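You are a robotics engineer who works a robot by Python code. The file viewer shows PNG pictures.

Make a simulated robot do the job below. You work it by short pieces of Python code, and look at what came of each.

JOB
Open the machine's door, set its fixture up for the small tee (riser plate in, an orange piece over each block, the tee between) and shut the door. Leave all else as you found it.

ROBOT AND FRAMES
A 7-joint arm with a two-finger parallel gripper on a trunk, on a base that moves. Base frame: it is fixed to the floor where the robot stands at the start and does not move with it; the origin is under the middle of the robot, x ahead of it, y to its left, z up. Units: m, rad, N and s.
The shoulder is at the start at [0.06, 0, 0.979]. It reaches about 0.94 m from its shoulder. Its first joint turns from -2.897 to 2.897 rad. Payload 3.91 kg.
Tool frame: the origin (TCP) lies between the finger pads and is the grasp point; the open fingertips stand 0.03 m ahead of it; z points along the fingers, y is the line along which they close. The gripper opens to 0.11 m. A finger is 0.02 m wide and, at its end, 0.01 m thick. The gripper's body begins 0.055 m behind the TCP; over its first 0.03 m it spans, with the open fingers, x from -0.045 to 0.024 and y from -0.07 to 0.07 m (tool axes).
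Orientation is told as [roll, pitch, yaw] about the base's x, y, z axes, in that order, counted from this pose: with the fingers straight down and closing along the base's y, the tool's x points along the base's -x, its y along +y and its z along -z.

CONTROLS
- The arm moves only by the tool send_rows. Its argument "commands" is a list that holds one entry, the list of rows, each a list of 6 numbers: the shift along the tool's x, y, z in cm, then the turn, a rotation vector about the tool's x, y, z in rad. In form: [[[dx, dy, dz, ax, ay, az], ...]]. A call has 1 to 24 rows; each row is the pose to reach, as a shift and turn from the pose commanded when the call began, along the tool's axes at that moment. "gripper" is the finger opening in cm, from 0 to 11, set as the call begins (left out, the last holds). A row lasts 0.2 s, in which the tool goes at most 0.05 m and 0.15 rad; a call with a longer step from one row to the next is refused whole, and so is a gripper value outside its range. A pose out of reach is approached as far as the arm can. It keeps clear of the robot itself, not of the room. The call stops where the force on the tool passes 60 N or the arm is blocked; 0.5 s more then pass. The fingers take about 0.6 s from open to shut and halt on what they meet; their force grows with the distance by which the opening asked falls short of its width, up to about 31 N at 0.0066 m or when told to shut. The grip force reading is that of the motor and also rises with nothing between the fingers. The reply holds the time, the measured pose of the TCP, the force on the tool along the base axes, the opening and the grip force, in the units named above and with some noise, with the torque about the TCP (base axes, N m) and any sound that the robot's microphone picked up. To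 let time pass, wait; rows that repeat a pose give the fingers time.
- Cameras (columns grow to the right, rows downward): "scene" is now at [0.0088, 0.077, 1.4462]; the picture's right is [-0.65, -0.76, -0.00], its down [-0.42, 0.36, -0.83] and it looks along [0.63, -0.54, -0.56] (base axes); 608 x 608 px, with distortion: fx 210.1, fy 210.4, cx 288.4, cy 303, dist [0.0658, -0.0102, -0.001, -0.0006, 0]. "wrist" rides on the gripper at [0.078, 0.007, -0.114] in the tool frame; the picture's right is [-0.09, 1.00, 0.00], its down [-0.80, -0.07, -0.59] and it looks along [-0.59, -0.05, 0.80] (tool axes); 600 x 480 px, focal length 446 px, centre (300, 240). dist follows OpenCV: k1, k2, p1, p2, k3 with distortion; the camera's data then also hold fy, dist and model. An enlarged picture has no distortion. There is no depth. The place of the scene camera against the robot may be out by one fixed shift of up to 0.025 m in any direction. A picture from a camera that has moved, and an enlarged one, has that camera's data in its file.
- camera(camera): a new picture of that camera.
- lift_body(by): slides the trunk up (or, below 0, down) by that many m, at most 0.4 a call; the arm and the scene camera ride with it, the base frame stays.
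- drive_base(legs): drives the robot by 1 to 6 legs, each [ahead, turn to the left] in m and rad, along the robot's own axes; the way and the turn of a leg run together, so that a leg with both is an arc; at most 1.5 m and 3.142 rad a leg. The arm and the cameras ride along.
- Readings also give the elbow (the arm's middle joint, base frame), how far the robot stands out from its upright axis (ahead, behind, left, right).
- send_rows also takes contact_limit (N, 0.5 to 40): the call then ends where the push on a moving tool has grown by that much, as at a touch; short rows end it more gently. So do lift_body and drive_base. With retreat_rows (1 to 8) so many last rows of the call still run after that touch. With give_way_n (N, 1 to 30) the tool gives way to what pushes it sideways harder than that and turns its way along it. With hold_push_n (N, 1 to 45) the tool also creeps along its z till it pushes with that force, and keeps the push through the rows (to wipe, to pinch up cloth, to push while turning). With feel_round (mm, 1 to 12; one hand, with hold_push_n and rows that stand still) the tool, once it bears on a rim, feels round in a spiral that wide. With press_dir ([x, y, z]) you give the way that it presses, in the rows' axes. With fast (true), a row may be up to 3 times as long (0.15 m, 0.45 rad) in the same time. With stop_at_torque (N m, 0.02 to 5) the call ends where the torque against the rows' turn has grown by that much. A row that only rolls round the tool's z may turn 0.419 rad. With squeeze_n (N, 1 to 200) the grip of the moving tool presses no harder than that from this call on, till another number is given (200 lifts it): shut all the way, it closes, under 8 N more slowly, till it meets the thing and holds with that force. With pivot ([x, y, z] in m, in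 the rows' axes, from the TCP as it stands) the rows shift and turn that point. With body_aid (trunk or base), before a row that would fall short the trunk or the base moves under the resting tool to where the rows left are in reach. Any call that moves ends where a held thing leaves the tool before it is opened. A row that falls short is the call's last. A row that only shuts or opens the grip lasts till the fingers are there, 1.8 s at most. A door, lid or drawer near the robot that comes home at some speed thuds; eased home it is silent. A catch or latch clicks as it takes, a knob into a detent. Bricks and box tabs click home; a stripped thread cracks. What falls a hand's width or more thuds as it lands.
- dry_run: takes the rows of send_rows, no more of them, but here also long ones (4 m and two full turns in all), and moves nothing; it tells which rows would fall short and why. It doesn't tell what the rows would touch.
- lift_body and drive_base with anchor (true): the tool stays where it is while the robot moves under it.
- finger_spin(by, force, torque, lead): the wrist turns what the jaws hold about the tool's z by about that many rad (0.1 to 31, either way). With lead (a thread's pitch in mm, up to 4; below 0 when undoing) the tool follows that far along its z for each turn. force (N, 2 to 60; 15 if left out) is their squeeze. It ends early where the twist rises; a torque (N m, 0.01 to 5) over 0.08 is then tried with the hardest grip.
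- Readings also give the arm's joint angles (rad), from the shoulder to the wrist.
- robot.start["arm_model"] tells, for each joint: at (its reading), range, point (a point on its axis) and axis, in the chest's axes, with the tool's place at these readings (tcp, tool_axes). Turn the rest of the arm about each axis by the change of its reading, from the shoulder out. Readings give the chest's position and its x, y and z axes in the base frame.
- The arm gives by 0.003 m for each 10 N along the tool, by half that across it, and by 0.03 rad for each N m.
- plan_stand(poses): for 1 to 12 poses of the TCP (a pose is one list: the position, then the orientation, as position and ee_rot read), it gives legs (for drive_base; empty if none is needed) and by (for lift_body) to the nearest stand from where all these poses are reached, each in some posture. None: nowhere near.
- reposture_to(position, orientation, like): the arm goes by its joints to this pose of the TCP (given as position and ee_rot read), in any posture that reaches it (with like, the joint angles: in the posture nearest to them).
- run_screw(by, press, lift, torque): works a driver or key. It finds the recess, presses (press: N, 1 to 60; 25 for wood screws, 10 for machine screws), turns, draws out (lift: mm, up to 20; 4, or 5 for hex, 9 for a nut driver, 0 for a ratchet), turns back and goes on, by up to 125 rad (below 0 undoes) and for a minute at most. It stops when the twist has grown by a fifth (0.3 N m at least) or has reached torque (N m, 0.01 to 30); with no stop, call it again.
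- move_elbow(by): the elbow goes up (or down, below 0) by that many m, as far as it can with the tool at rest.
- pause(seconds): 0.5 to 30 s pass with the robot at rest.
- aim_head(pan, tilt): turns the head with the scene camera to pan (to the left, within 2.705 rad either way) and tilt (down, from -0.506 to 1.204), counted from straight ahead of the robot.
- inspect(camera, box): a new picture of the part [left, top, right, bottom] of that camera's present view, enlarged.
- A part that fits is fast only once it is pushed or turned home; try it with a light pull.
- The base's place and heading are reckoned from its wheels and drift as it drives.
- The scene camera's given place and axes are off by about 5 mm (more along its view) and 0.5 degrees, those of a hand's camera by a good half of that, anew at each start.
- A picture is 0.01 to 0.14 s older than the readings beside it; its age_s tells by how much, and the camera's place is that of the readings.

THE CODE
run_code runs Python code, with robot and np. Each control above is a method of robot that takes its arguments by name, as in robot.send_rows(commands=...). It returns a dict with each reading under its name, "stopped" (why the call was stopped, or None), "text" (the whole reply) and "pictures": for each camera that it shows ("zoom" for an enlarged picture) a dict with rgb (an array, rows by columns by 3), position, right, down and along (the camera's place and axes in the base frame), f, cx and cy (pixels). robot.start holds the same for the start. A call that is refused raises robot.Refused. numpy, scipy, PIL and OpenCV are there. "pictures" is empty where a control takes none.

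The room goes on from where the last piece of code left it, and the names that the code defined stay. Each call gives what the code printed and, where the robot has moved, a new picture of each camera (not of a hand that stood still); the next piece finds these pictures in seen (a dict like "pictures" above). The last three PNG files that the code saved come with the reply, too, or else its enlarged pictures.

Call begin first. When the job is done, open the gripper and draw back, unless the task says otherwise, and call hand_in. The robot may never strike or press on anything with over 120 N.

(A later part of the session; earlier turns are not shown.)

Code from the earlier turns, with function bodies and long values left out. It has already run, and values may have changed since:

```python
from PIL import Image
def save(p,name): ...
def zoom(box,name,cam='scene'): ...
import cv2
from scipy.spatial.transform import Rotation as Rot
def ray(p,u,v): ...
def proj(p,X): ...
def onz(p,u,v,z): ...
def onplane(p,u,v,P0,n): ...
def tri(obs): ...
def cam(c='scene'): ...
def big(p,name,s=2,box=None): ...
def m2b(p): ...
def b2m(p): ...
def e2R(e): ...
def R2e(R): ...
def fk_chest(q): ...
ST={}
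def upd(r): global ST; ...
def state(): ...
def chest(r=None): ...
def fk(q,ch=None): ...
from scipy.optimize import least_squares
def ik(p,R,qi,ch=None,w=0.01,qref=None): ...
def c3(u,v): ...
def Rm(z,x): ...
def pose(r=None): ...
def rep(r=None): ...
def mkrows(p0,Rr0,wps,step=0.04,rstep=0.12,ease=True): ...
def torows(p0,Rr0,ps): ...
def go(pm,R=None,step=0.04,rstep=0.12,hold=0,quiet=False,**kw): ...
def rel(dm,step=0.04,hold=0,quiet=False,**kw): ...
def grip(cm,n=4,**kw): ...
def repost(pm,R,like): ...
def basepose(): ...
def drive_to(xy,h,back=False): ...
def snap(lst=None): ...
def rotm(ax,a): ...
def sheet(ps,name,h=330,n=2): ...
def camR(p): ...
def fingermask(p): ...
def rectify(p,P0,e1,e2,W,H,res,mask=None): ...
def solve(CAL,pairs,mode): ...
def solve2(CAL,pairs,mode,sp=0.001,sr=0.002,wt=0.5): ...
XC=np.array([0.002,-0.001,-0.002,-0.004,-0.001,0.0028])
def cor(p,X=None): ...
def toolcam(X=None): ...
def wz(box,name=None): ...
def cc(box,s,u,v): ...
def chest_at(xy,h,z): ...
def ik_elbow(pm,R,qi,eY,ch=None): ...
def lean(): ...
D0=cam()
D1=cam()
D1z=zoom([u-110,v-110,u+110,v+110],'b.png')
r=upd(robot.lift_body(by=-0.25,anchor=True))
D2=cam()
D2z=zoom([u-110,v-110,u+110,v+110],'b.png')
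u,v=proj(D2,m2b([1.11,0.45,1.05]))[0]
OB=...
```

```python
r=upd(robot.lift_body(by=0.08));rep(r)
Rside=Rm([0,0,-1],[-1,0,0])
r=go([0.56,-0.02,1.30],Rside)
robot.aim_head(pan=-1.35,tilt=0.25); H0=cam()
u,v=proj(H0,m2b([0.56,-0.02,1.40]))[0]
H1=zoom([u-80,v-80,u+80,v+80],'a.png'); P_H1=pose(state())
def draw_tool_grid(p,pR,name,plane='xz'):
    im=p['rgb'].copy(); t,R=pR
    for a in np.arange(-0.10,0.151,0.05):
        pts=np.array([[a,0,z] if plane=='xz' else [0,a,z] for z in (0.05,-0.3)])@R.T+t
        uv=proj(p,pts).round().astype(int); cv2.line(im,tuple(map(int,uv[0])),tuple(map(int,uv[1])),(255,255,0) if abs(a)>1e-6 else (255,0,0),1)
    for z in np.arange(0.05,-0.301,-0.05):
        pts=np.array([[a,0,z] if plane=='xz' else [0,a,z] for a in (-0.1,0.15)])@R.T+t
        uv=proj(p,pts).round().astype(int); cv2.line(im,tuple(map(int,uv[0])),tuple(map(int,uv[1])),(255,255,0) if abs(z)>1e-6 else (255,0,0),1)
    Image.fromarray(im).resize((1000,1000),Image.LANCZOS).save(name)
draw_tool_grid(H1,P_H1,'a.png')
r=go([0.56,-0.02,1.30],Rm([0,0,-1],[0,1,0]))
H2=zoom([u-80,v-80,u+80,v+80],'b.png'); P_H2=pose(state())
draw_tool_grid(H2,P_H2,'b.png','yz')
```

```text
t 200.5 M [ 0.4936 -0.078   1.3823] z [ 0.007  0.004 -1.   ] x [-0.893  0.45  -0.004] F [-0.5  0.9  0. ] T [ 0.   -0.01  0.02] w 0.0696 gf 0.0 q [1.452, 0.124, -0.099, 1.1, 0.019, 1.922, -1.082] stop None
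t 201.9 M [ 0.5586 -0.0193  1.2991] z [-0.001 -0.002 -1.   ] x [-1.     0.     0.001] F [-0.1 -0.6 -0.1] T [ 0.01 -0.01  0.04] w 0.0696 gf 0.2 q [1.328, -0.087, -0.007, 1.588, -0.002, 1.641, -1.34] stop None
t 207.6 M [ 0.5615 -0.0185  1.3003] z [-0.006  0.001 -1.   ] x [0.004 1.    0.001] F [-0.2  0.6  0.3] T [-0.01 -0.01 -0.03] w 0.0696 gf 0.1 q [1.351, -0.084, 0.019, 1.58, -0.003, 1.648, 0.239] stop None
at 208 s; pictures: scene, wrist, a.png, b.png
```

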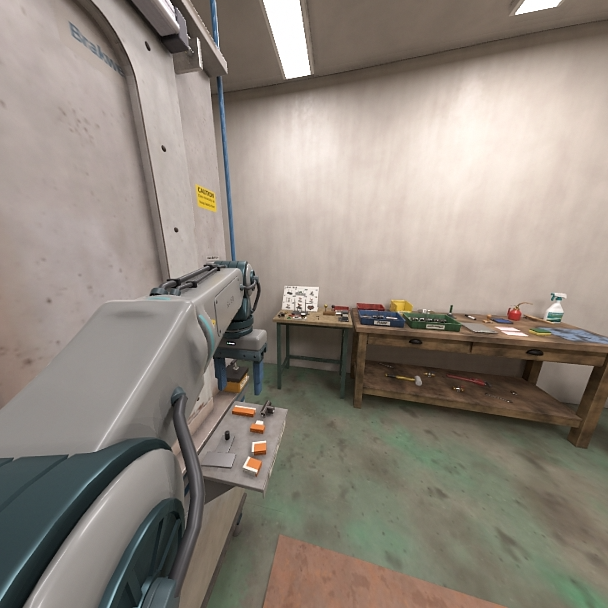

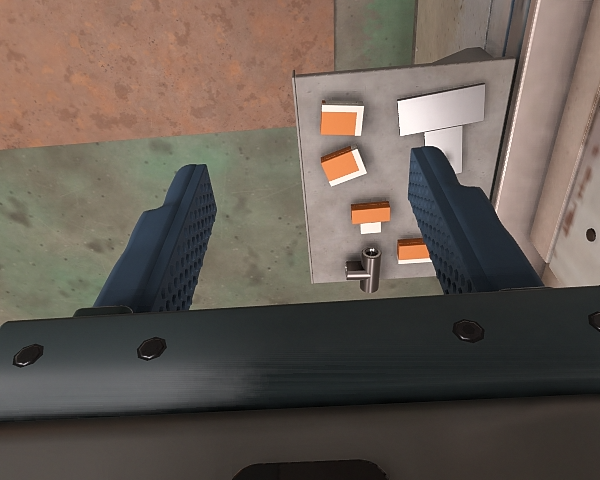

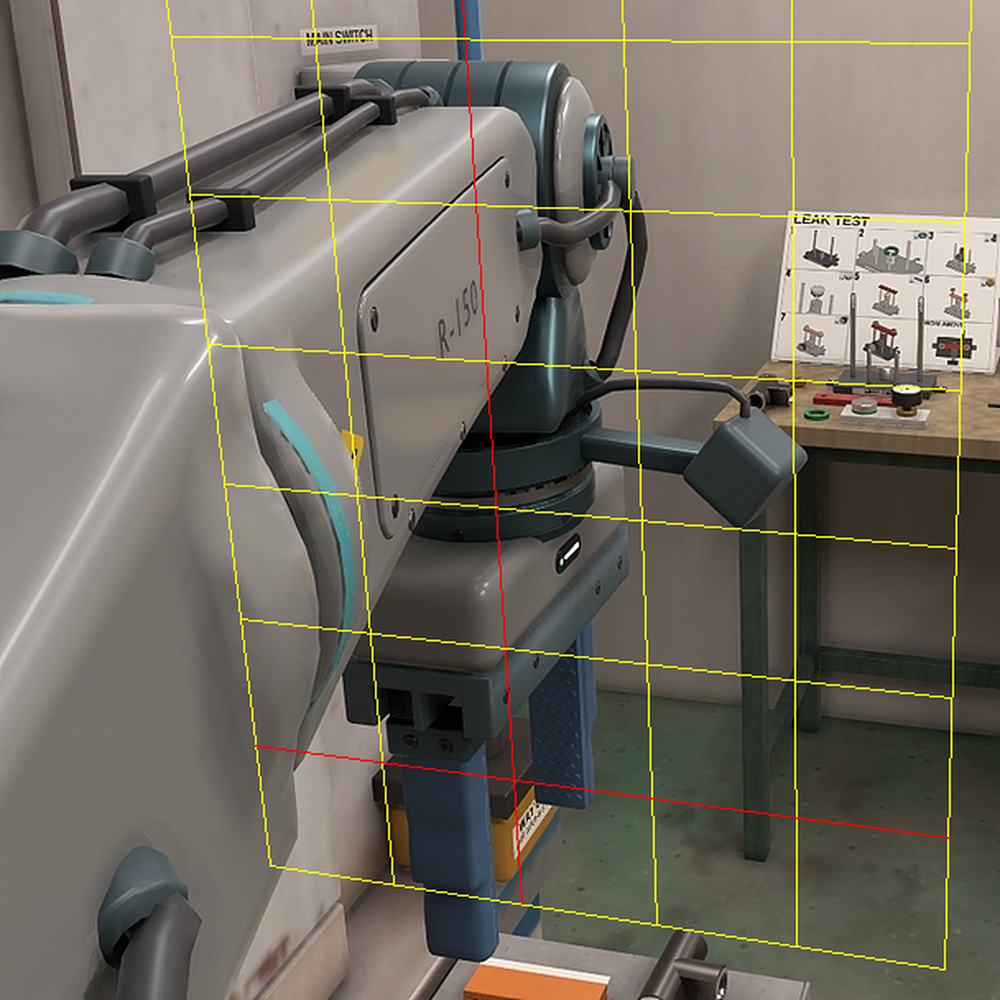

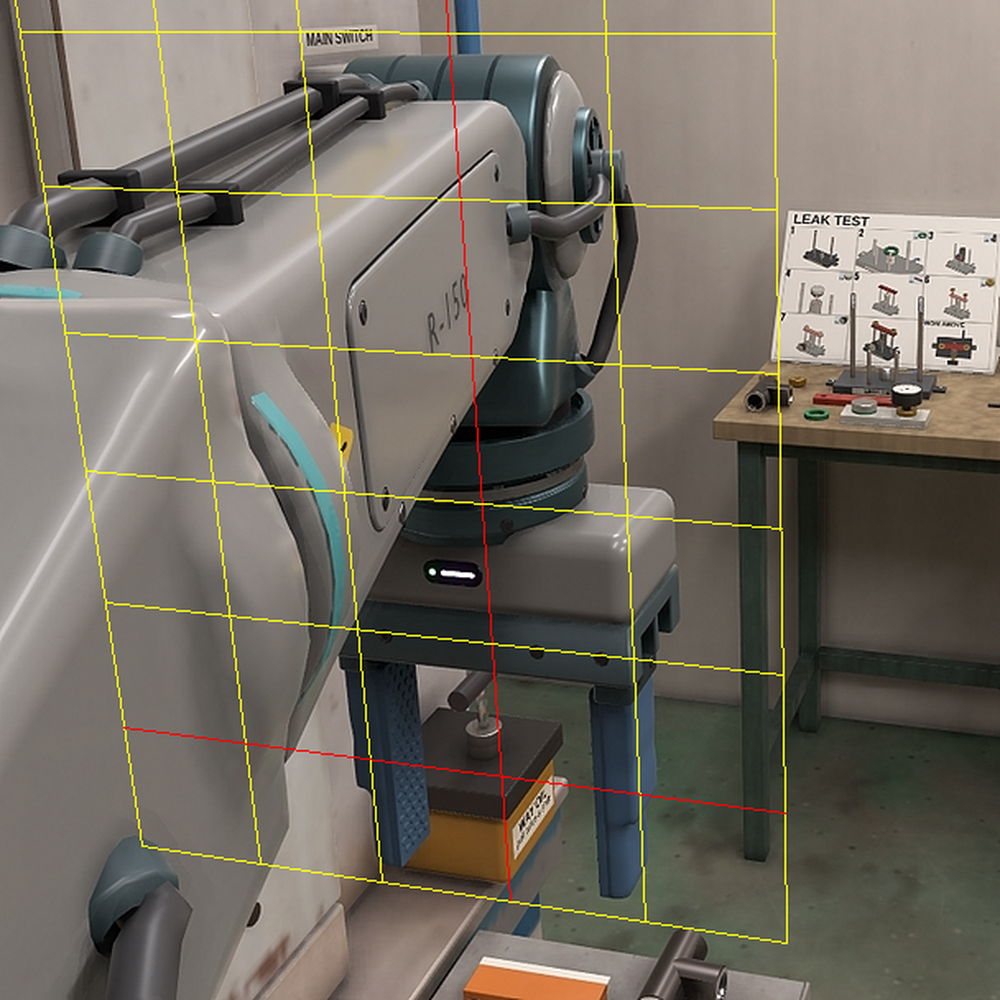

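```python
def lookpose(target,dist,R,v=130):
    # TCP (machine frame) so that target appears at column 305,row v at given distance
    tc=toolcam(); o,d=ray(tc,305,v)
    return b2m(m2b(target)-R@(o+d*dist))
TR=[]
tgt=[0.65,-0.225,0.93]
for R in [Rm([0,0,-1],[0,1,0]),Rm([0,0.2,-1],[-0.7,0.7,0]),Rm([-0.25,0,-1],[-1,0,0])]:
    pm=lookpose(tgt,0.36,R);print(pm)
    r=go(pm,R,gripper=11,hold=1); snap(TR)
sheet(TR,'a.png')
```

```text
[ 0.6553 -0.1652  1.1509]
t 209.8 M [ 0.6551 -0.1676  1.1499] z [ 0.004  0.004 -1.   ] x [0.001 1.    0.004] F [-0.9  0.   0.8] T [-0.03 -0.01 -0.02] w 0.1095 gf 0.1 q [1.311, 0.37, 0.122, 1.438, -0.042, 1.339, 0.38] stop None
[ 0.6111 -0.2236  1.1555]
t 212.3 M [ 0.61   -0.2238  1.1572] z [-0.001  0.194 -0.981] x [-0.718  0.683  0.136] F [-0.6  0.2  0.5] T [0.04 0.   0.  ] w 0.1095 gf 0.2 q [1.485, 0.614, 0.264, 1.056, -0.094, 1.674, -0.49] stop None
[ 0.6456 -0.2197  1.1588]
t 214.7 M [ 0.6477 -0.2181  1.1593] z [-0.245  0.002 -0.969] x [-0.969  0.001  0.245] F [ 0.7 -0.3  0.2] T [ 0.    0.02 -0.04] w 0.1095 gf 0.1 q [1.375, 0.567, 0.335, 1.143, -0.396, 1.578, -1.063] stop None
at 215 s; pictures: scene, wrist, a.png
```

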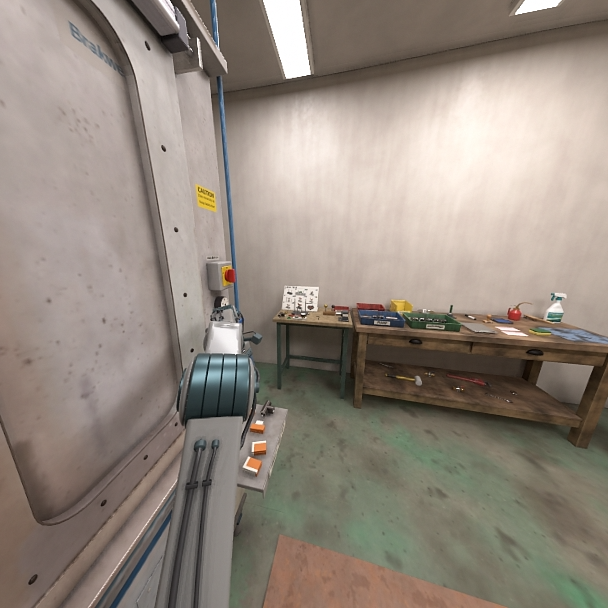

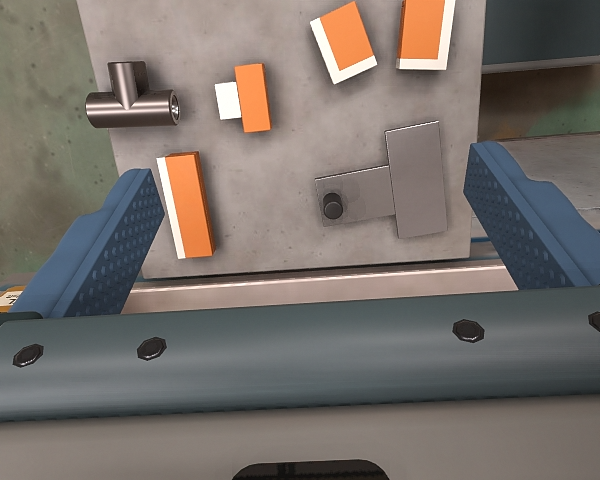

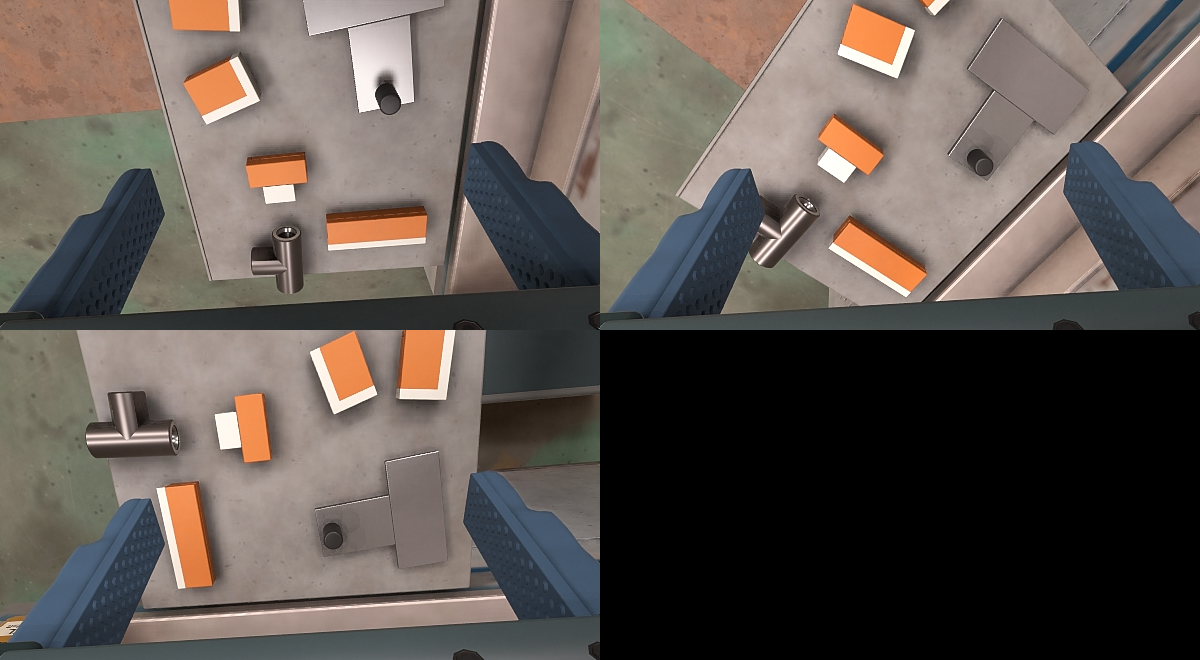

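```python
import time
def hires(lst=None,s=3,box=(0,0,600,320)):
    base=snap()
    w,h=600//s,480//s
    xs=list(range(box[0],box[2],w));ys=list(range(box[1],box[3],h))
    im=np.zeros((len(ys)*480,len(xs)*600,3),np.uint8)
    for j,y in enumerate(ys):
        for i,x in enumerate(xs):
            z=robot.inspect(camera='wrist',box=[x,y,x+w,y+h])['pictures']['zoom']
            im[j*480:(j+1)*480,i*600:(i+1)*600]=z['rgb']
            if i==0 and j==0: z0=z
    p=dict(base);p['rgb']=im;p['f']=z0['f'];p['cx']=z0['cx'];p['cy']=z0['cy'];p['s']=s;p['box']=box;p['small']=base['rgb']
    if lst is not None: lst.append(p)
    return p
t=time.time()
TH_=[]
p=hires(TH_);print(p['f'],p['cx'],p['cy'],time.time()-t,ST['clock'],state()['clock'])
save(p,'a.png')
```

```text
1338.4 900.0 720.0 4.9175865650177 215.7 216.2
at 216 s; pictures: scene, wrist, a.png
```

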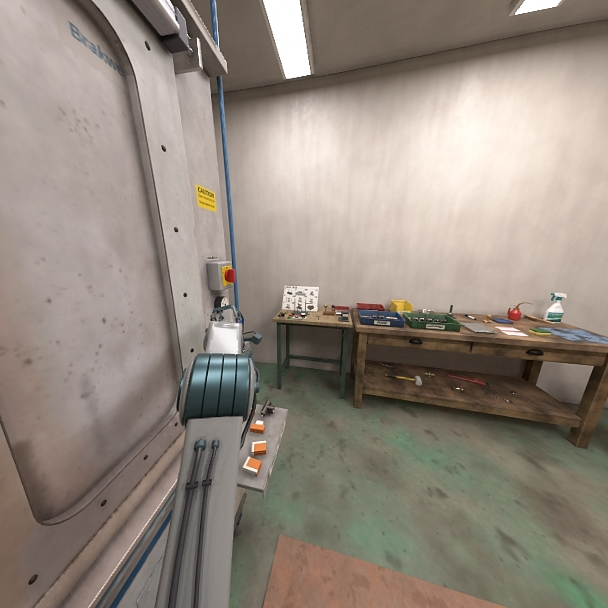

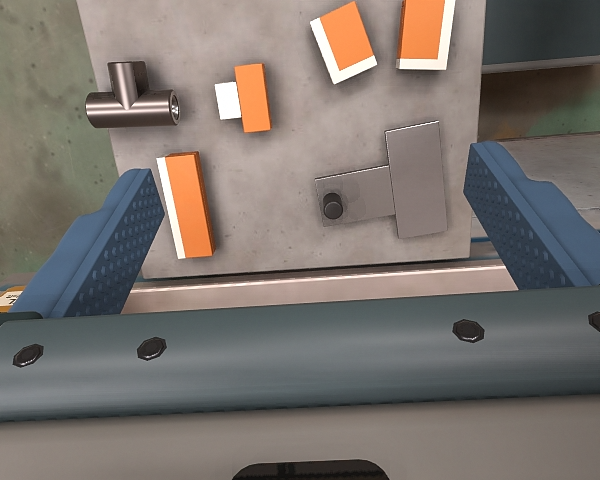

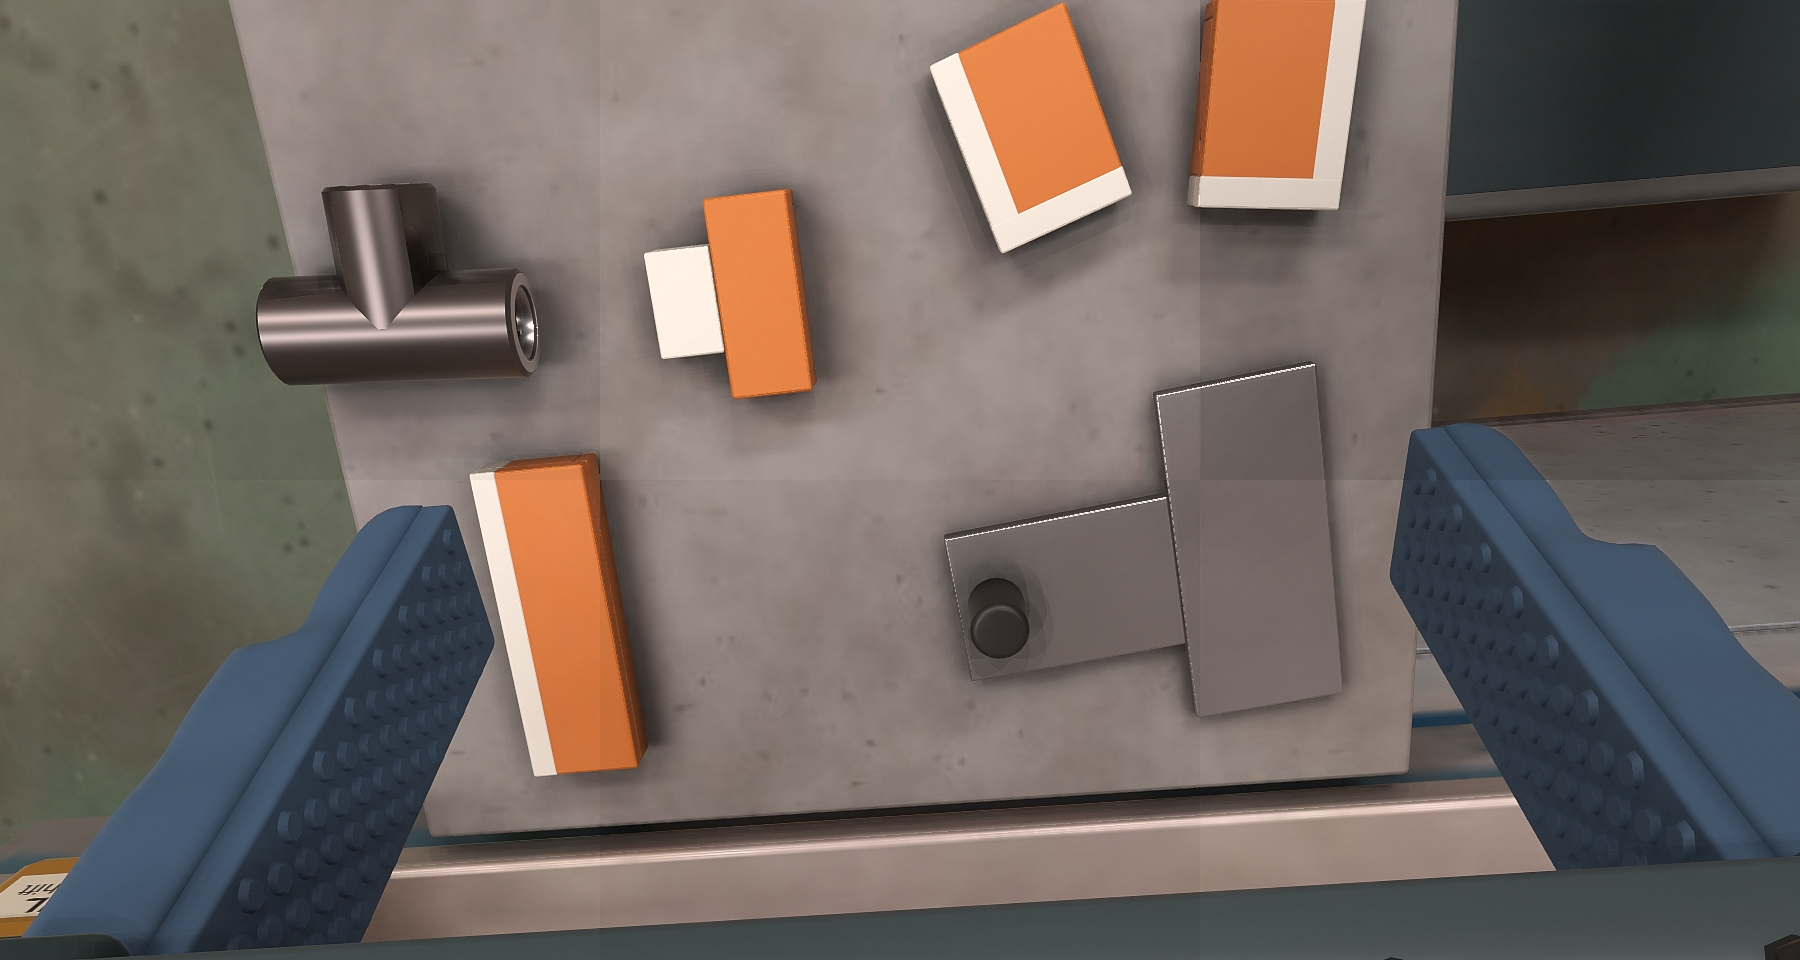

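```python
tgt=[0.65,-0.225,0.93]
R=Rm([0.35,0,-1],[-1,0,0]);pm=lookpose(tgt,0.36,R,150);print(pm)
r=go(pm,R,hold=1);p=hires(TH_);save(p,'a.png')
R=Rm([0,-0.25,-1],[0,1,0]);pm=lookpose(tgt,0.36,R,150);print(pm)
r=go(pm,R,hold=1);p=hires(TH_);save(p,'b.png')
R=Rm([0.3,0.1,-1],[1,0.4,0]);pm=lookpose([0.64,-0.22,0.93],0.38,R,150);print(pm)
r=go(pm,R,hold=1);p=hires(TH_);save(p,'c.png')
```

```text
[ 0.5095 -0.2185  1.1083]
t 217.8 M [ 0.5095 -0.2201  1.1088] z [ 0.338 -0.004 -0.941] x [-0.941 -0.001 -0.338] F [0.9 0.1 0.1] T [ 0.01  0.   -0.01] w 0.1095 gf 0.1 q [1.967, 0.489, 0.476, 1.463, 0.134, 1.227, -1.59] stop None
[ 0.6565 -0.1014  1.1204]
t 221.5 M [ 0.6555 -0.1006  1.1198] z [-0.001 -0.241 -0.971] x [ 0.001  0.971 -0.241] F [-0.3  0.9  0.4] T [ 0.   -0.01 -0.01] w 0.1095 gf 0.1 q [1.386, 0.117, 0.284, 1.894, -0.178, 0.923, 0.55] stop None
[ 0.6486 -0.2192  1.1768]
t 224.7 M [ 0.6485 -0.2202  1.1748] z [ 0.282  0.091 -0.955] x [0.884 0.363 0.296] F [-1.   0.3 -0.3] T [-0.04  0.03 -0.01] w 0.1095 gf 0.1 q [1.47, 0.517, 0.168, 1.169, 0.218, 1.487, 1.405] stop None
at 225 s; pictures: scene, wrist, a.png, b.png, c.png
```

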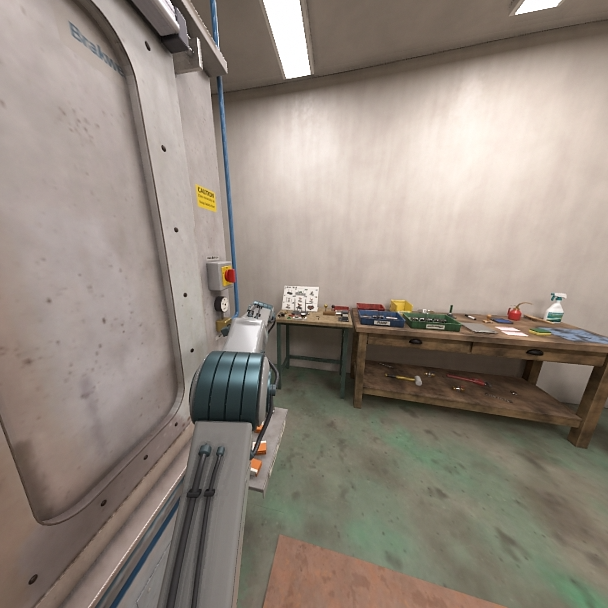

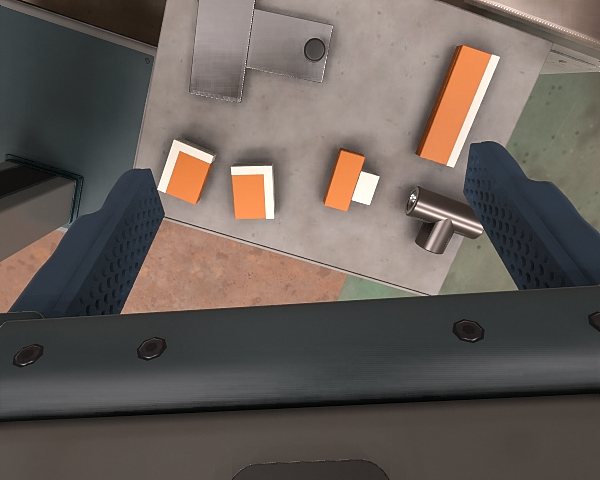

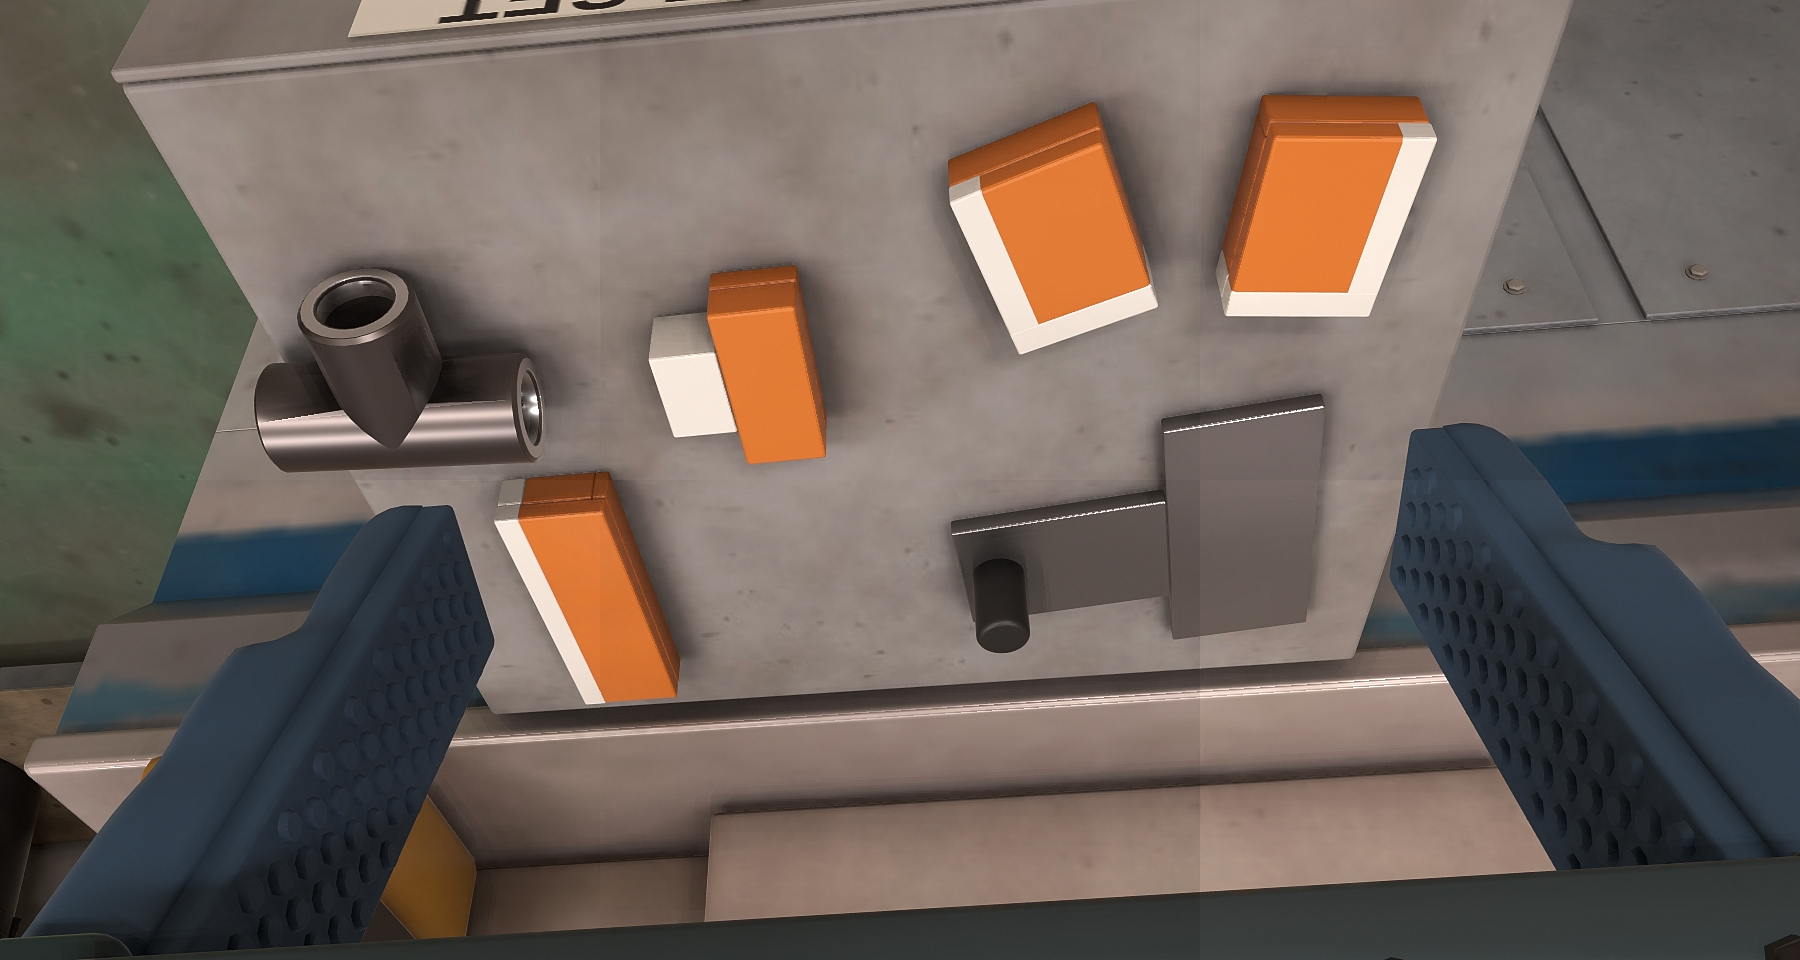

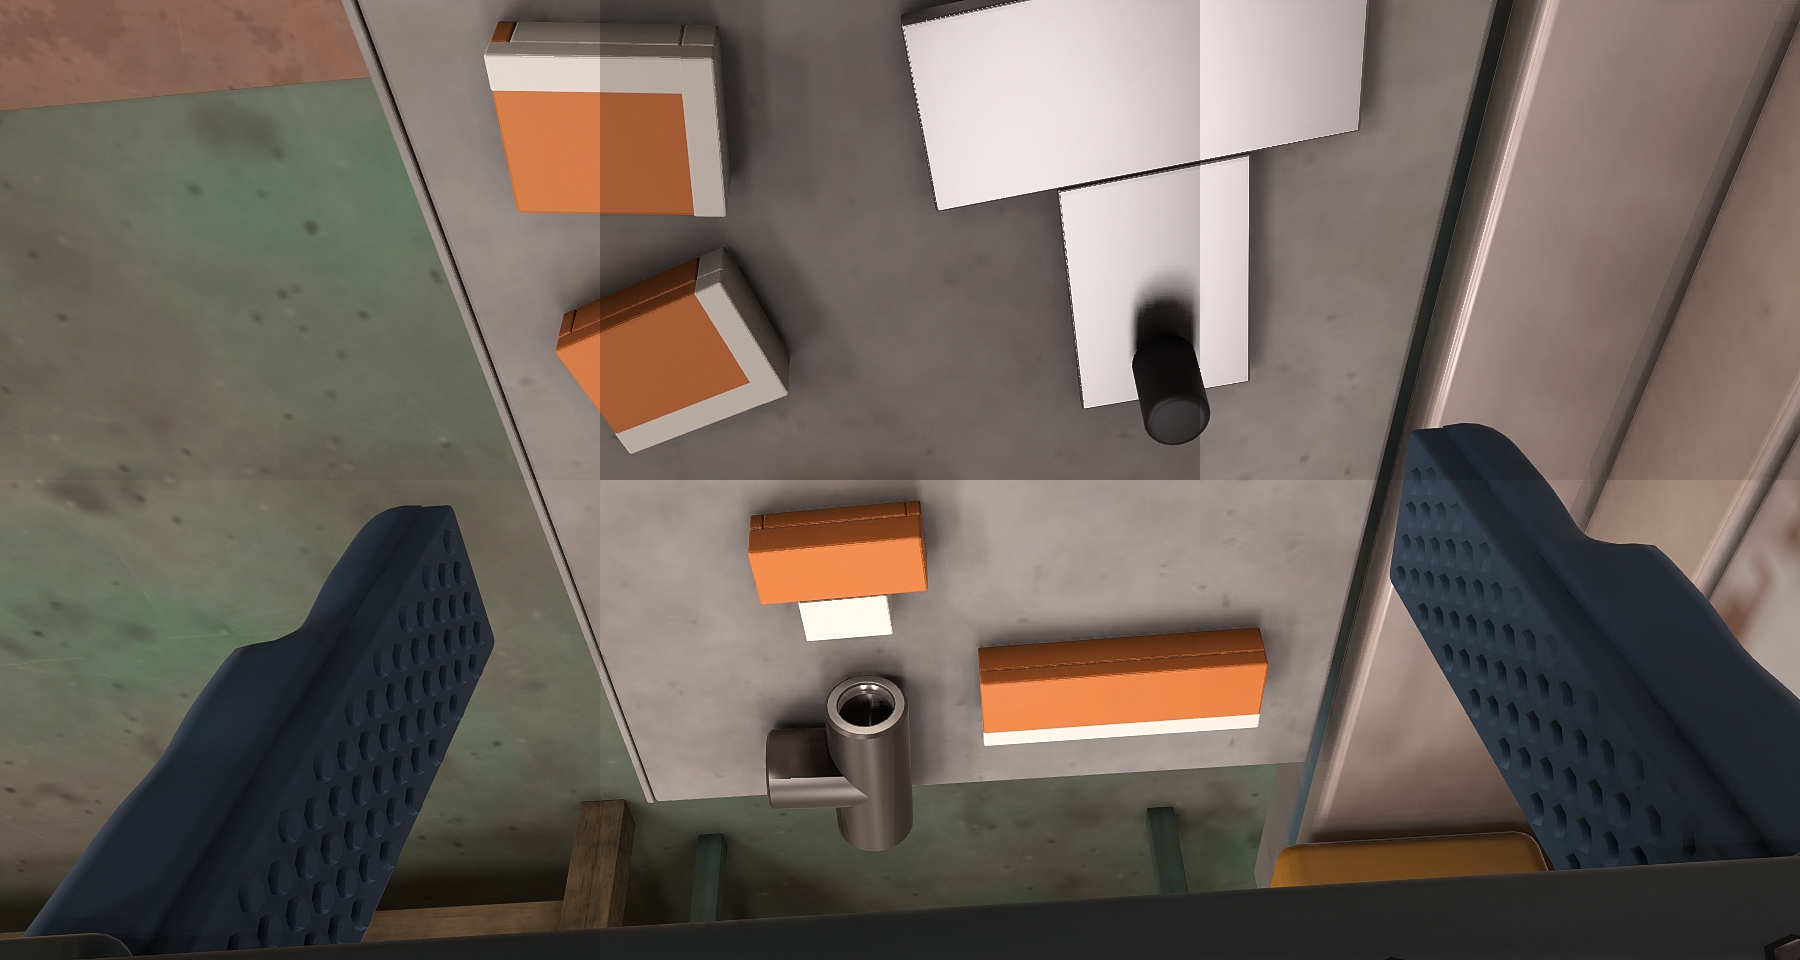

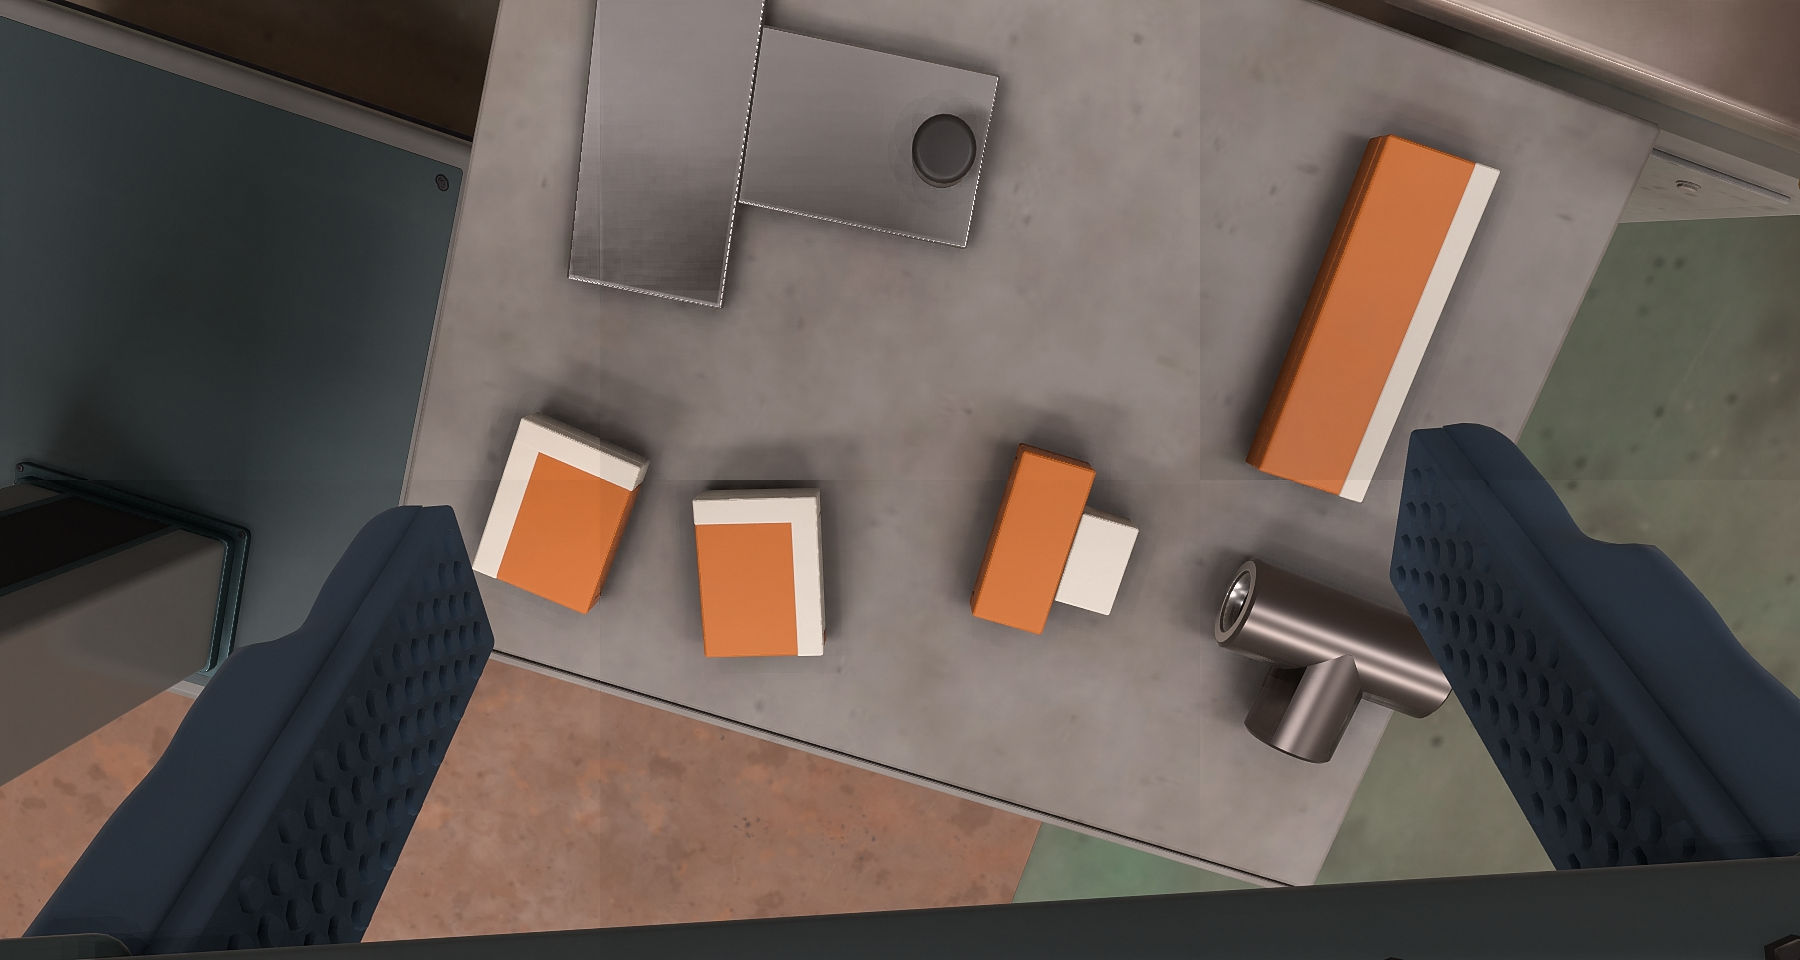

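```python
N_=None
TP={
'A_bl':[(1338,209),(1370,316),(712,58),(521,419)],'A_br':[(1200,206),(1229,315),(724,216),(641,467)],'A_in':[(1313,178),(1349,293),(682,94),(539,452)],'A_fl':[N_,(1436,139),(485,55),(472,569)],'A_fr':[N_,(1274,138),(518,211),(587,613)],
'B_bl':[(1131,194),(1157,306),(720,282),(693,499)],'B_br':[(1003,252),(1021,353),(787,394),(816,497)],'B_in':[(1018,213),(1038,323),(750,382),(791,522)],'B_fl':[(1063,4),(1102,144),(557,349),(706,656)],'B_fr':[(930,67),(951,203),(631,453),(823,655)],
'C_fl':[(786,191),(796,307),(749,552),(975,615)],'C_fr':[(704,200),(708,317),(761,603),(1041,633)],'C_bl':[(811,389),(824,456),(924,539),(1023,450)],'C_br':[(734,397),(749,463),(927,590),(1095,472)],'C_wf':[(644,253),(649,360),(807,640),(1109,614)],'C_wb':[(662,358),(674,437),(891,633),(1138,529)],
'D_fl':[(582,465),(604,513),(981,684),(1259,470)],'D_fr':[(470,476),(495,520),(985,745),(1361,502)],'D_bl':[(638,767),(677,696),(1267,662),(1390,135)],'D_br':[(535,776),(586,704),(1257,727),(1500,171)],
'R_fl':[(1315,365),(1324,407),(903,26),(569,277)],'R_fr':[(1157,396),(1164,432),(938,210),(721,306)],'R_bl':[(1341,691),(1305,621),N_,N_],'R_br':[(1198,716),(1173,638),(1359,129),N_],
'R_sf':[(946,540),(952,534),(1084,407),(965,246)],'R_sb':[(972,679),N_,(1248,380),(998,77)],'R_k':[(1000,631),(1003,636),(1177,420),(945,148)],
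'T_bl':[(1408,772),(1353,657),N_,N_],'T_br':[(431,836),(497,713),N_,(1660,125)],
'E_ap':[(382,329),(396,447),(868,796),(1352,655)],'E_l':[(524,324),(529,409),(866,705),(1236,603)]}
def withpose(p,d):
    p=dict(p);R=Rot.from_rotvec(d[:3]).as_matrix()@camR(p);p['position']=p['position']+d[3:];p['right'],p['down'],p['along']=R.T;return p
def pj(p,X):
    c=(np.atleast_2d(X)-p['position'])@camR(p); return np.c_[c[:,0]/c[:,2]*p['f']+p['cx'],c[:,1]/c[:,2]*p['f']+p['cy']]
def BA(views,TP,freeX=True,sX=None,spx=1.5,sp=0.0004,sr=0.0008):
    keys=list(TP);n=len(views)
    X0=np.array([tri([(cor(v),*uv) for v,uv in zip(views,TP[k]) if uv])[0] for k in keys])
    sX=np.array([.002,.002,.002,.0006,.001,.0012]) if sX is None else sX
    if not freeX: sX=sX*1e-3
    idx=[[i for i,k in enumerate(keys) if TP[k][j]] for j in range(n)]
    obs=[np.array([TP[keys[i]][j] for i in idx[j]],float) for j in range(n)]
    def un(x): return XC+x[:6]*sX,x[6:6+6*n].reshape(n,6)*np.r_[[sr]*3,[sp]*3],X0+x[6+6*n:].reshape(-1,3)*0.001
    def f(x):
        xc,d,X=un(x);e=[x[:6+6*n]]
        for j,v in enumerate(views): e.append(((pj(withpose(cor(v,xc),d[j]),X[idx[j]])-obs[j])/spx).ravel())
        return np.concatenate(e)
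    s=least_squares(f,np.zeros(6+6*n+3*len(keys)),loss='soft_l1',f_scale=2)
    xc,d,X=un(s.x);print('xc',xc,'rms px',np.sqrt(np.mean(s.fun[6+6*n:]**2))*spx);print((d*1000).round(1))
    return xc,[withpose(cor(v,xc),d[j]) for j,v in enumerate(views)],{k:b2m(X[i]) for i,k in enumerate(keys)}
xc1,TV,TX=BA(TH_,TP)
for k,v in TX.items(): print(k,(v*1000).round(1))
```

```text
xc [ 0.0014 -0.0006 -0.0026 -0.004  -0.001   0.0028] rms px 0.6657511453041893
[[-0.2  0.1 -0.1 -0.  -0.2 -0.1]
 [ 0.  -0.3  0.2 -0.   0.3  0.3]
 [ 0.   0.2  0.3 -0.  -0.  -0.1]
 [ 0.  -0.2 -0.2  0.1  0.  -0.1]]
A_bl [ 615.8 -116.7  935.4]
A_br [ 612.2 -150.3  935.5]
A_in [ 608.3 -123.2  935.7]
A_fl [ 570.9 -112.2  935.2]
A_fr [ 567.5 -145.8  934.7]
B_bl [ 608.1 -166.7  935. ]
B_br [ 618.8 -198.7  935.2]
B_in [ 610.2 -194.4  935.2]
B_fl [ 565.7 -181.4  934.5]
B_fr [ 576.1 -213.3  935.1]
C_fl [ 600.2 -250.6  934.8]
C_fr [ 600.6 -270.9  935. ]
C_bl [ 648.2 -249.8  935. ]
C_br [ 648.4 -269.9  935.1]
C_wf [ 611.6 -287.5  935.1]
C_wb [ 637.  -286.9  935.1]
D_fl [ 662.4 -312.2  935.5]
D_fr [ 662.7 -342.6  935.1]
D_bl [ 750.4 -311.7  935. ]
D_br [ 750.7 -341.8  935.7]
R_fl [ 654.2 -118.5  924.7]
R_fr [ 658.9 -159.7  924.5]
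R_bl [ 746.7 -108.1  924.7]
R_br [ 751.6 -149.2  924.4]
R_sf [ 693.4 -218.1  924.5]
R_sb [ 734.8 -213.4  924.7]
R_k [ 712.9 -205.5  948.4]
T_bl [776.9 -85.7 918.6]
T_br [ 776.3 -383.5  918.6]
E_ap [ 623.2 -352.9  945.8]
E_l [ 625.7 -321.3  933.2]
at 225 s; pictures: none, as the robot has not moved
```

```python
XC=xc1
BOX={'door':([0.82,-0.6,0.9],[0.92,0.298,2.2]),'handle':([0.77,0.213,1.39],[0.84,0.25,1.65]),'jamb':([0.82,0.775,0.9],[1.0,1.5,2.2]),'ledge':([0.778,-0.58,0.0],[1.5,0.83,0.925]),
'table':([1.02,0.0,0.9],[1.5,0.585,1.022]),'fix':([1.043,0.378,1.0],[1.183,0.528,1.038]),'pad':([1.10,0.43,1.24],[1.145,0.476,1.275]),'rod':([1.11,0.44,1.27],[1.135,0.465,1.38]),'brk':([1.085,0.40,1.362],[1.4,0.505,1.8]),
'hose':([1.07,0.55,1.17],[1.2,0.75,1.29]),'lbox':([0.99,0.578,0.9],[1.4,0.8,1.11]),'lbox2':([1.06,0.59,0.9],[1.4,0.8,1.17]),'ball':([1.10,0.0,1.0],[1.15,0.25,1.085]),'tray':([0.545,-0.385,0.85],[0.777,-0.085,0.919]),'oil':([0.76,-0.56,0.9],[0.9,-0.40,1.09]),'valve':([0.76,-0.60,1.2],[0.9,-0.40,1.55])}
def body_pts(q,ch=None):
    p,R,P,Ax=fk(q,ch)
    S=[]
    def seg(a,b,r,nm,n=6):
        for s in np.linspace(0,1,n): S.append((a+(b-a)*s,r,nm))
    seg(P[1],P[3],0.065,'upper');seg(P[3]-Ax[3]*0.02,P[3]+Ax[3]*0.02,0.065,'elbow',2);seg(P[3],P[4],0.055,'fore');seg(P[4],P[5],0.048,'fore')
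    seg(P[5]-Ax[5]*0.02,P[5]+Ax[5]*0.02,0.042,'wrist',3);seg(P[5],p-R[:,2]*0.11,0.04,'wrist',4)
    for x in (-0.04,0.02):
        for y in np.linspace(-0.066,0.066,5):
            for z in (-0.058,-0.105): S.append((p+R@[x,y,z],0.005,'body'))
    S.append((p+R@[0.09,0.007,-0.128],0.026,'cam'))
    return S
def clear(q,ch=None,n=3):
    out={}
    for X,r,nm in body_pts(q,ch):
        m=b2m(X)
        for k,(lo,hi) in BOX.items():
            d=np.linalg.norm(np.maximum(0,np.maximum(np.array(lo)-m,m-np.array(hi))))-r
            if d<out.get(k,(9,))[0]: out[k]=(d,nm)
    return [(k,v[1],round(float(v[0]),3)) for k,v in sorted(out.items(),key=lambda kv:kv[1][0])[:n]]
def Rtilt(th,yaw=0.0): return rotm('z',yaw)@Rm([np.sin(th),0,-np.cos(th)],[-1,0,0])
state();print(ST['chest position'],b2m(ST['chest position']))
c,C=chest()
for dz in (0,-0.08,-0.16):
    ch=(c+[0,0,dz],C)
    for pm,th,yaw in [([1.15,0.453,1.10],0.7,0),([1.11,0.51,1.07],0.7,0),([1.07,0.42,1.07],0.7,0),([1.045,0.453,1.08],0.3,0),([0.61,-0.353,0.955],0.7,0),([0.713,-0.21,0.96],0.3,1.68)]:
        q,e=ik(m2b(pm),Rtilt(th,yaw),[-0.2 if pm[1]>0 else 1.5,0.3,0,1.6,0,0.7,0 if pm[1]>0 else -1.5],ch);print(dz,pm,q.round(2),round(e,3),clear(q,ch))
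```

```text
[0.502, 0.1652, 1.0594] [0.4191 0.3219 1.0594]
0 [1.15, 0.453, 1.1] [-0.39  0.53 -0.22  1.48 -0.1   0.46  0.31] 0.0 [('pad', 'wrist', 0.012), ('hose', 'body', 0.026), ('rod', 'wrist', 0.04)]
0 [1.11, 0.51, 1.07] [-0.63  0.52 -0.37  1.62 -0.15  0.38  0.48] 0.0 [('hose', 'body', -0.005), ('lbox', 'body', -0.003), ('lbox2', 'body', 0.009)]
0 [1.07, 0.42, 1.07] [-0.47  0.36 -0.31  1.85 -0.11  0.26  0.31] 0.0 [('door', 'fore', 0.063), ('fix', 'body', 0.063), ('hose', 'body', 0.066)]
0 [1.045, 0.453, 1.08] [-0.31  0.42 -0.07  1.59 -0.06  0.85  0.28] 0.0 [('hose', 'body', 0.031), ('lbox', 'body', 0.057), ('pad', 'wrist', 0.06)]
0 [0.61, -0.353, 0.955] [ 1.73  1.04  0.37  1.    0.42  1.15 -1.73] 0.0 [('tray', 'body', 0.062), ('oil', 'body', 0.152), ('ledge', 'body', 0.196)]
0 [0.713, -0.21, 0.96] [ 1.38  0.87  0.36  1.19 -0.17  1.4  -2.73] 0.0 [('door', 'body', 0.031), ('oil', 'cam', 0.052), ('ledge', 'body', 0.079)]
-0.08 [1.15, 0.453, 1.1] [-0.35  0.47 -0.15  1.33 -0.13  0.66  0.3 ] 0.0 [('pad', 'wrist', 0.012), ('hose', 'body', 0.026), ('rod', 'wrist', 0.04)]
-0.08 [1.11, 0.51, 1.07] [-0.53  0.43 -0.23  1.49 -0.23  0.58  0.5 ] 0.0 [('hose', 'body', -0.005), ('lbox', 'body', -0.003), ('lbox2', 'body', 0.009)]
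-0.08 [1.07, 0.42, 1.07] [-0.35  0.26 -0.16  1.73 -0.2   0.47  0.35] 0.0 [('door', 'fore', 0.053), ('fix', 'body', 0.063), ('hose', 'body', 0.066)]
-0.08 [1.045, 0.453, 1.08] [-0.3   0.37 -0.05  1.43 -0.06  1.05  0.27] 0.0 [('hose', 'body', 0.031), ('lbox', 'body', 0.057), ('pad', 'wrist', 0.06)]
-0.08 [0.61, -0.353, 0.955] [ 1.72  0.95  0.35  0.92  0.44  1.29 -1.64] 0.0 [('tray', 'body', 0.062), ('oil', 'body', 0.152), ('ledge', 'body', 0.196)]
-0.08 [0.713, -0.21, 0.96] [ 1.36  0.8   0.36  1.09 -0.14  1.57 -2.74] 0.0 [('door', 'body', 0.031), ('oil', 'cam', 0.052), ('ledge', 'body', 0.079)]
-0.16 [1.15, 0.453, 1.1] [-0.31  0.47 -0.11  1.1  -0.12  0.89  0.27] 0.0 [('pad', 'wrist', 0.012), ('hose', 'body', 0.026), ('rod', 'wrist', 0.04)]
-0.16 [1.11, 0.51, 1.07] [-0.47  0.4  -0.15  1.3  -0.23  0.79  0.45] 0.0 [('hose', 'body', -0.005), ('lbox', 'body', -0.003), ('lbox2', 'body', 0.009)]
-0.16 [1.07, 0.42, 1.07] [-0.29  0.22 -0.09  1.55 -0.18  0.69  0.3 ] 0.0 [('door', 'fore', 0.049), ('fix', 'body', 0.063), ('hose', 'body', 0.066)]
-0.16 [1.045, 0.453, 1.08] [-0.29  0.37 -0.04  1.2  -0.06  1.28  0.25] 0.0 [('hose', 'body', 0.031), ('lbox', 'body', 0.057), ('pad', 'wrist', 0.06)]
-0.16 [0.61, -0.353, 0.955] [ 1.69  0.92  0.34  0.74  0.43  1.46 -1.53] 0.0 [('tray', 'body', 0.062), ('oil', 'body', 0.152), ('ledge', 'body', 0.196)]
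-0.16 [0.713, -0.21, 0.96] [ 1.33  0.77  0.34  0.91 -0.12  1.77 -2.74] 0.0 [('door', 'body', 0.031), ('oil', 'cam', 0.052), ('ledge', 'body', 0.079)]
at 226 s; pictures: scene, wrist
```

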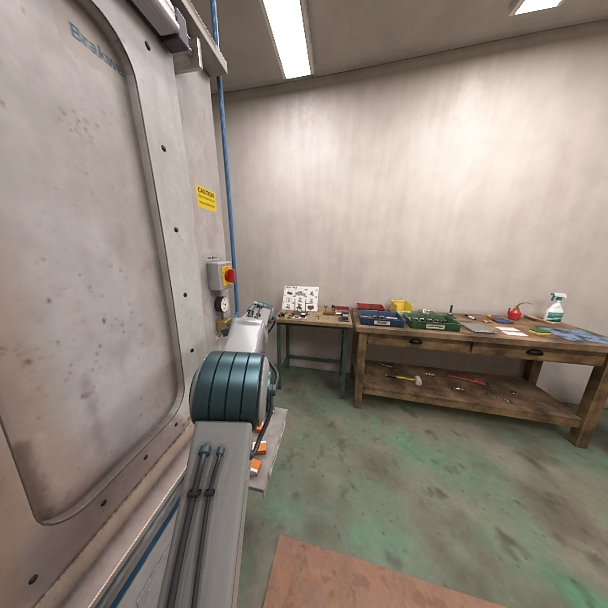

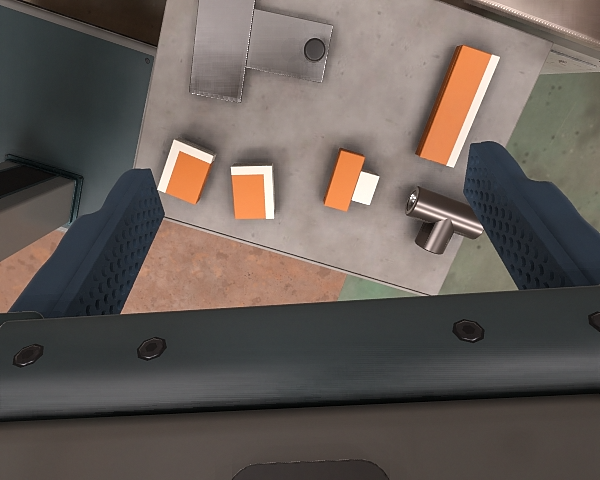

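```python
r=go([0.60,-0.15,1.18],Rm([0,0,-1],[-1,0.5,0]))
r=upd(robot.drive_base(legs=[[-0.08,0]]));rep(r);print(basepose())
r=upd(robot.lift_body(by=-0.05));rep(r);print(ST['chest position'])
R=Rm([0.1,0,-1],[-1,0,0]);pm=lookpose([0.65,-0.225,0.93],0.37,R,150);print(pm)
r=go(pm,R,hold=1);T5=hires();save(T5,'a.png')
def overlay(p,P,name,s=1,col=(255,0,0),r=5):
    im=p['rgb'].copy()
    for k,v in P.items():
        u=pj(p,m2b(v))[0];cv2.circle(im,(int(round(u[0])),int(round(u[1]))),r,col,1)
    Image.fromarray(im).save(name)
overlay(cor(T5),TX,'a.png')
```

```text
t 230.2 M [ 0.5999 -0.1485  1.1825] z [ 0.001  0.005 -1.   ] x [-0.892  0.452  0.001] F [-0.2  0.9  0.3] T [-0.02  0.02  0.02] w 0.1095 gf 0.0 q [1.733, 0.297, 0.538, 1.496, -0.148, 1.395, -0.724] stop None
t 231.5 M [ 0.5199 -0.1479  1.1827] z [ 0.003  0.005 -1.   ] x [-0.893  0.45   0.   ] F [-0.8 -0.3  0.6] T [-0.01  0.02 -0.02] w 0.1095 gf 0.1 q [1.733, 0.297, 0.538, 1.496, -0.148, 1.395, -0.726] stop None
(array([0.338 , 0.3275]), -0.006000000000000005)
t 232.7 M [ 0.52   -0.1479  1.1355] z [ 0.003  0.005 -1.   ] x [-0.893  0.45   0.   ] F [-0.3  0.3  0.1] T [-0.03  0.01 -0.02] w 0.1095 gf 0.0 q [1.735, 0.297, 0.538, 1.494, -0.148, 1.398, -0.726] stop None
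[0.4287, 0.1926, 1.0109]
[ 0.55   -0.2183  1.1447]
t 234.1 M [ 0.5507 -0.218   1.1424] z [ 0.1    0.002 -0.995] x [-0.995 -0.002 -0.1  ] F [ 0.4 -0.9  0.3] T [-0.02  0.02 -0.01] w 0.1095 gf 0.1 q [1.693, 0.518, 0.606, 1.178, -0.195, 1.489, -1.15] stop None
at 235 s; pictures: scene, wrist, a.png
```

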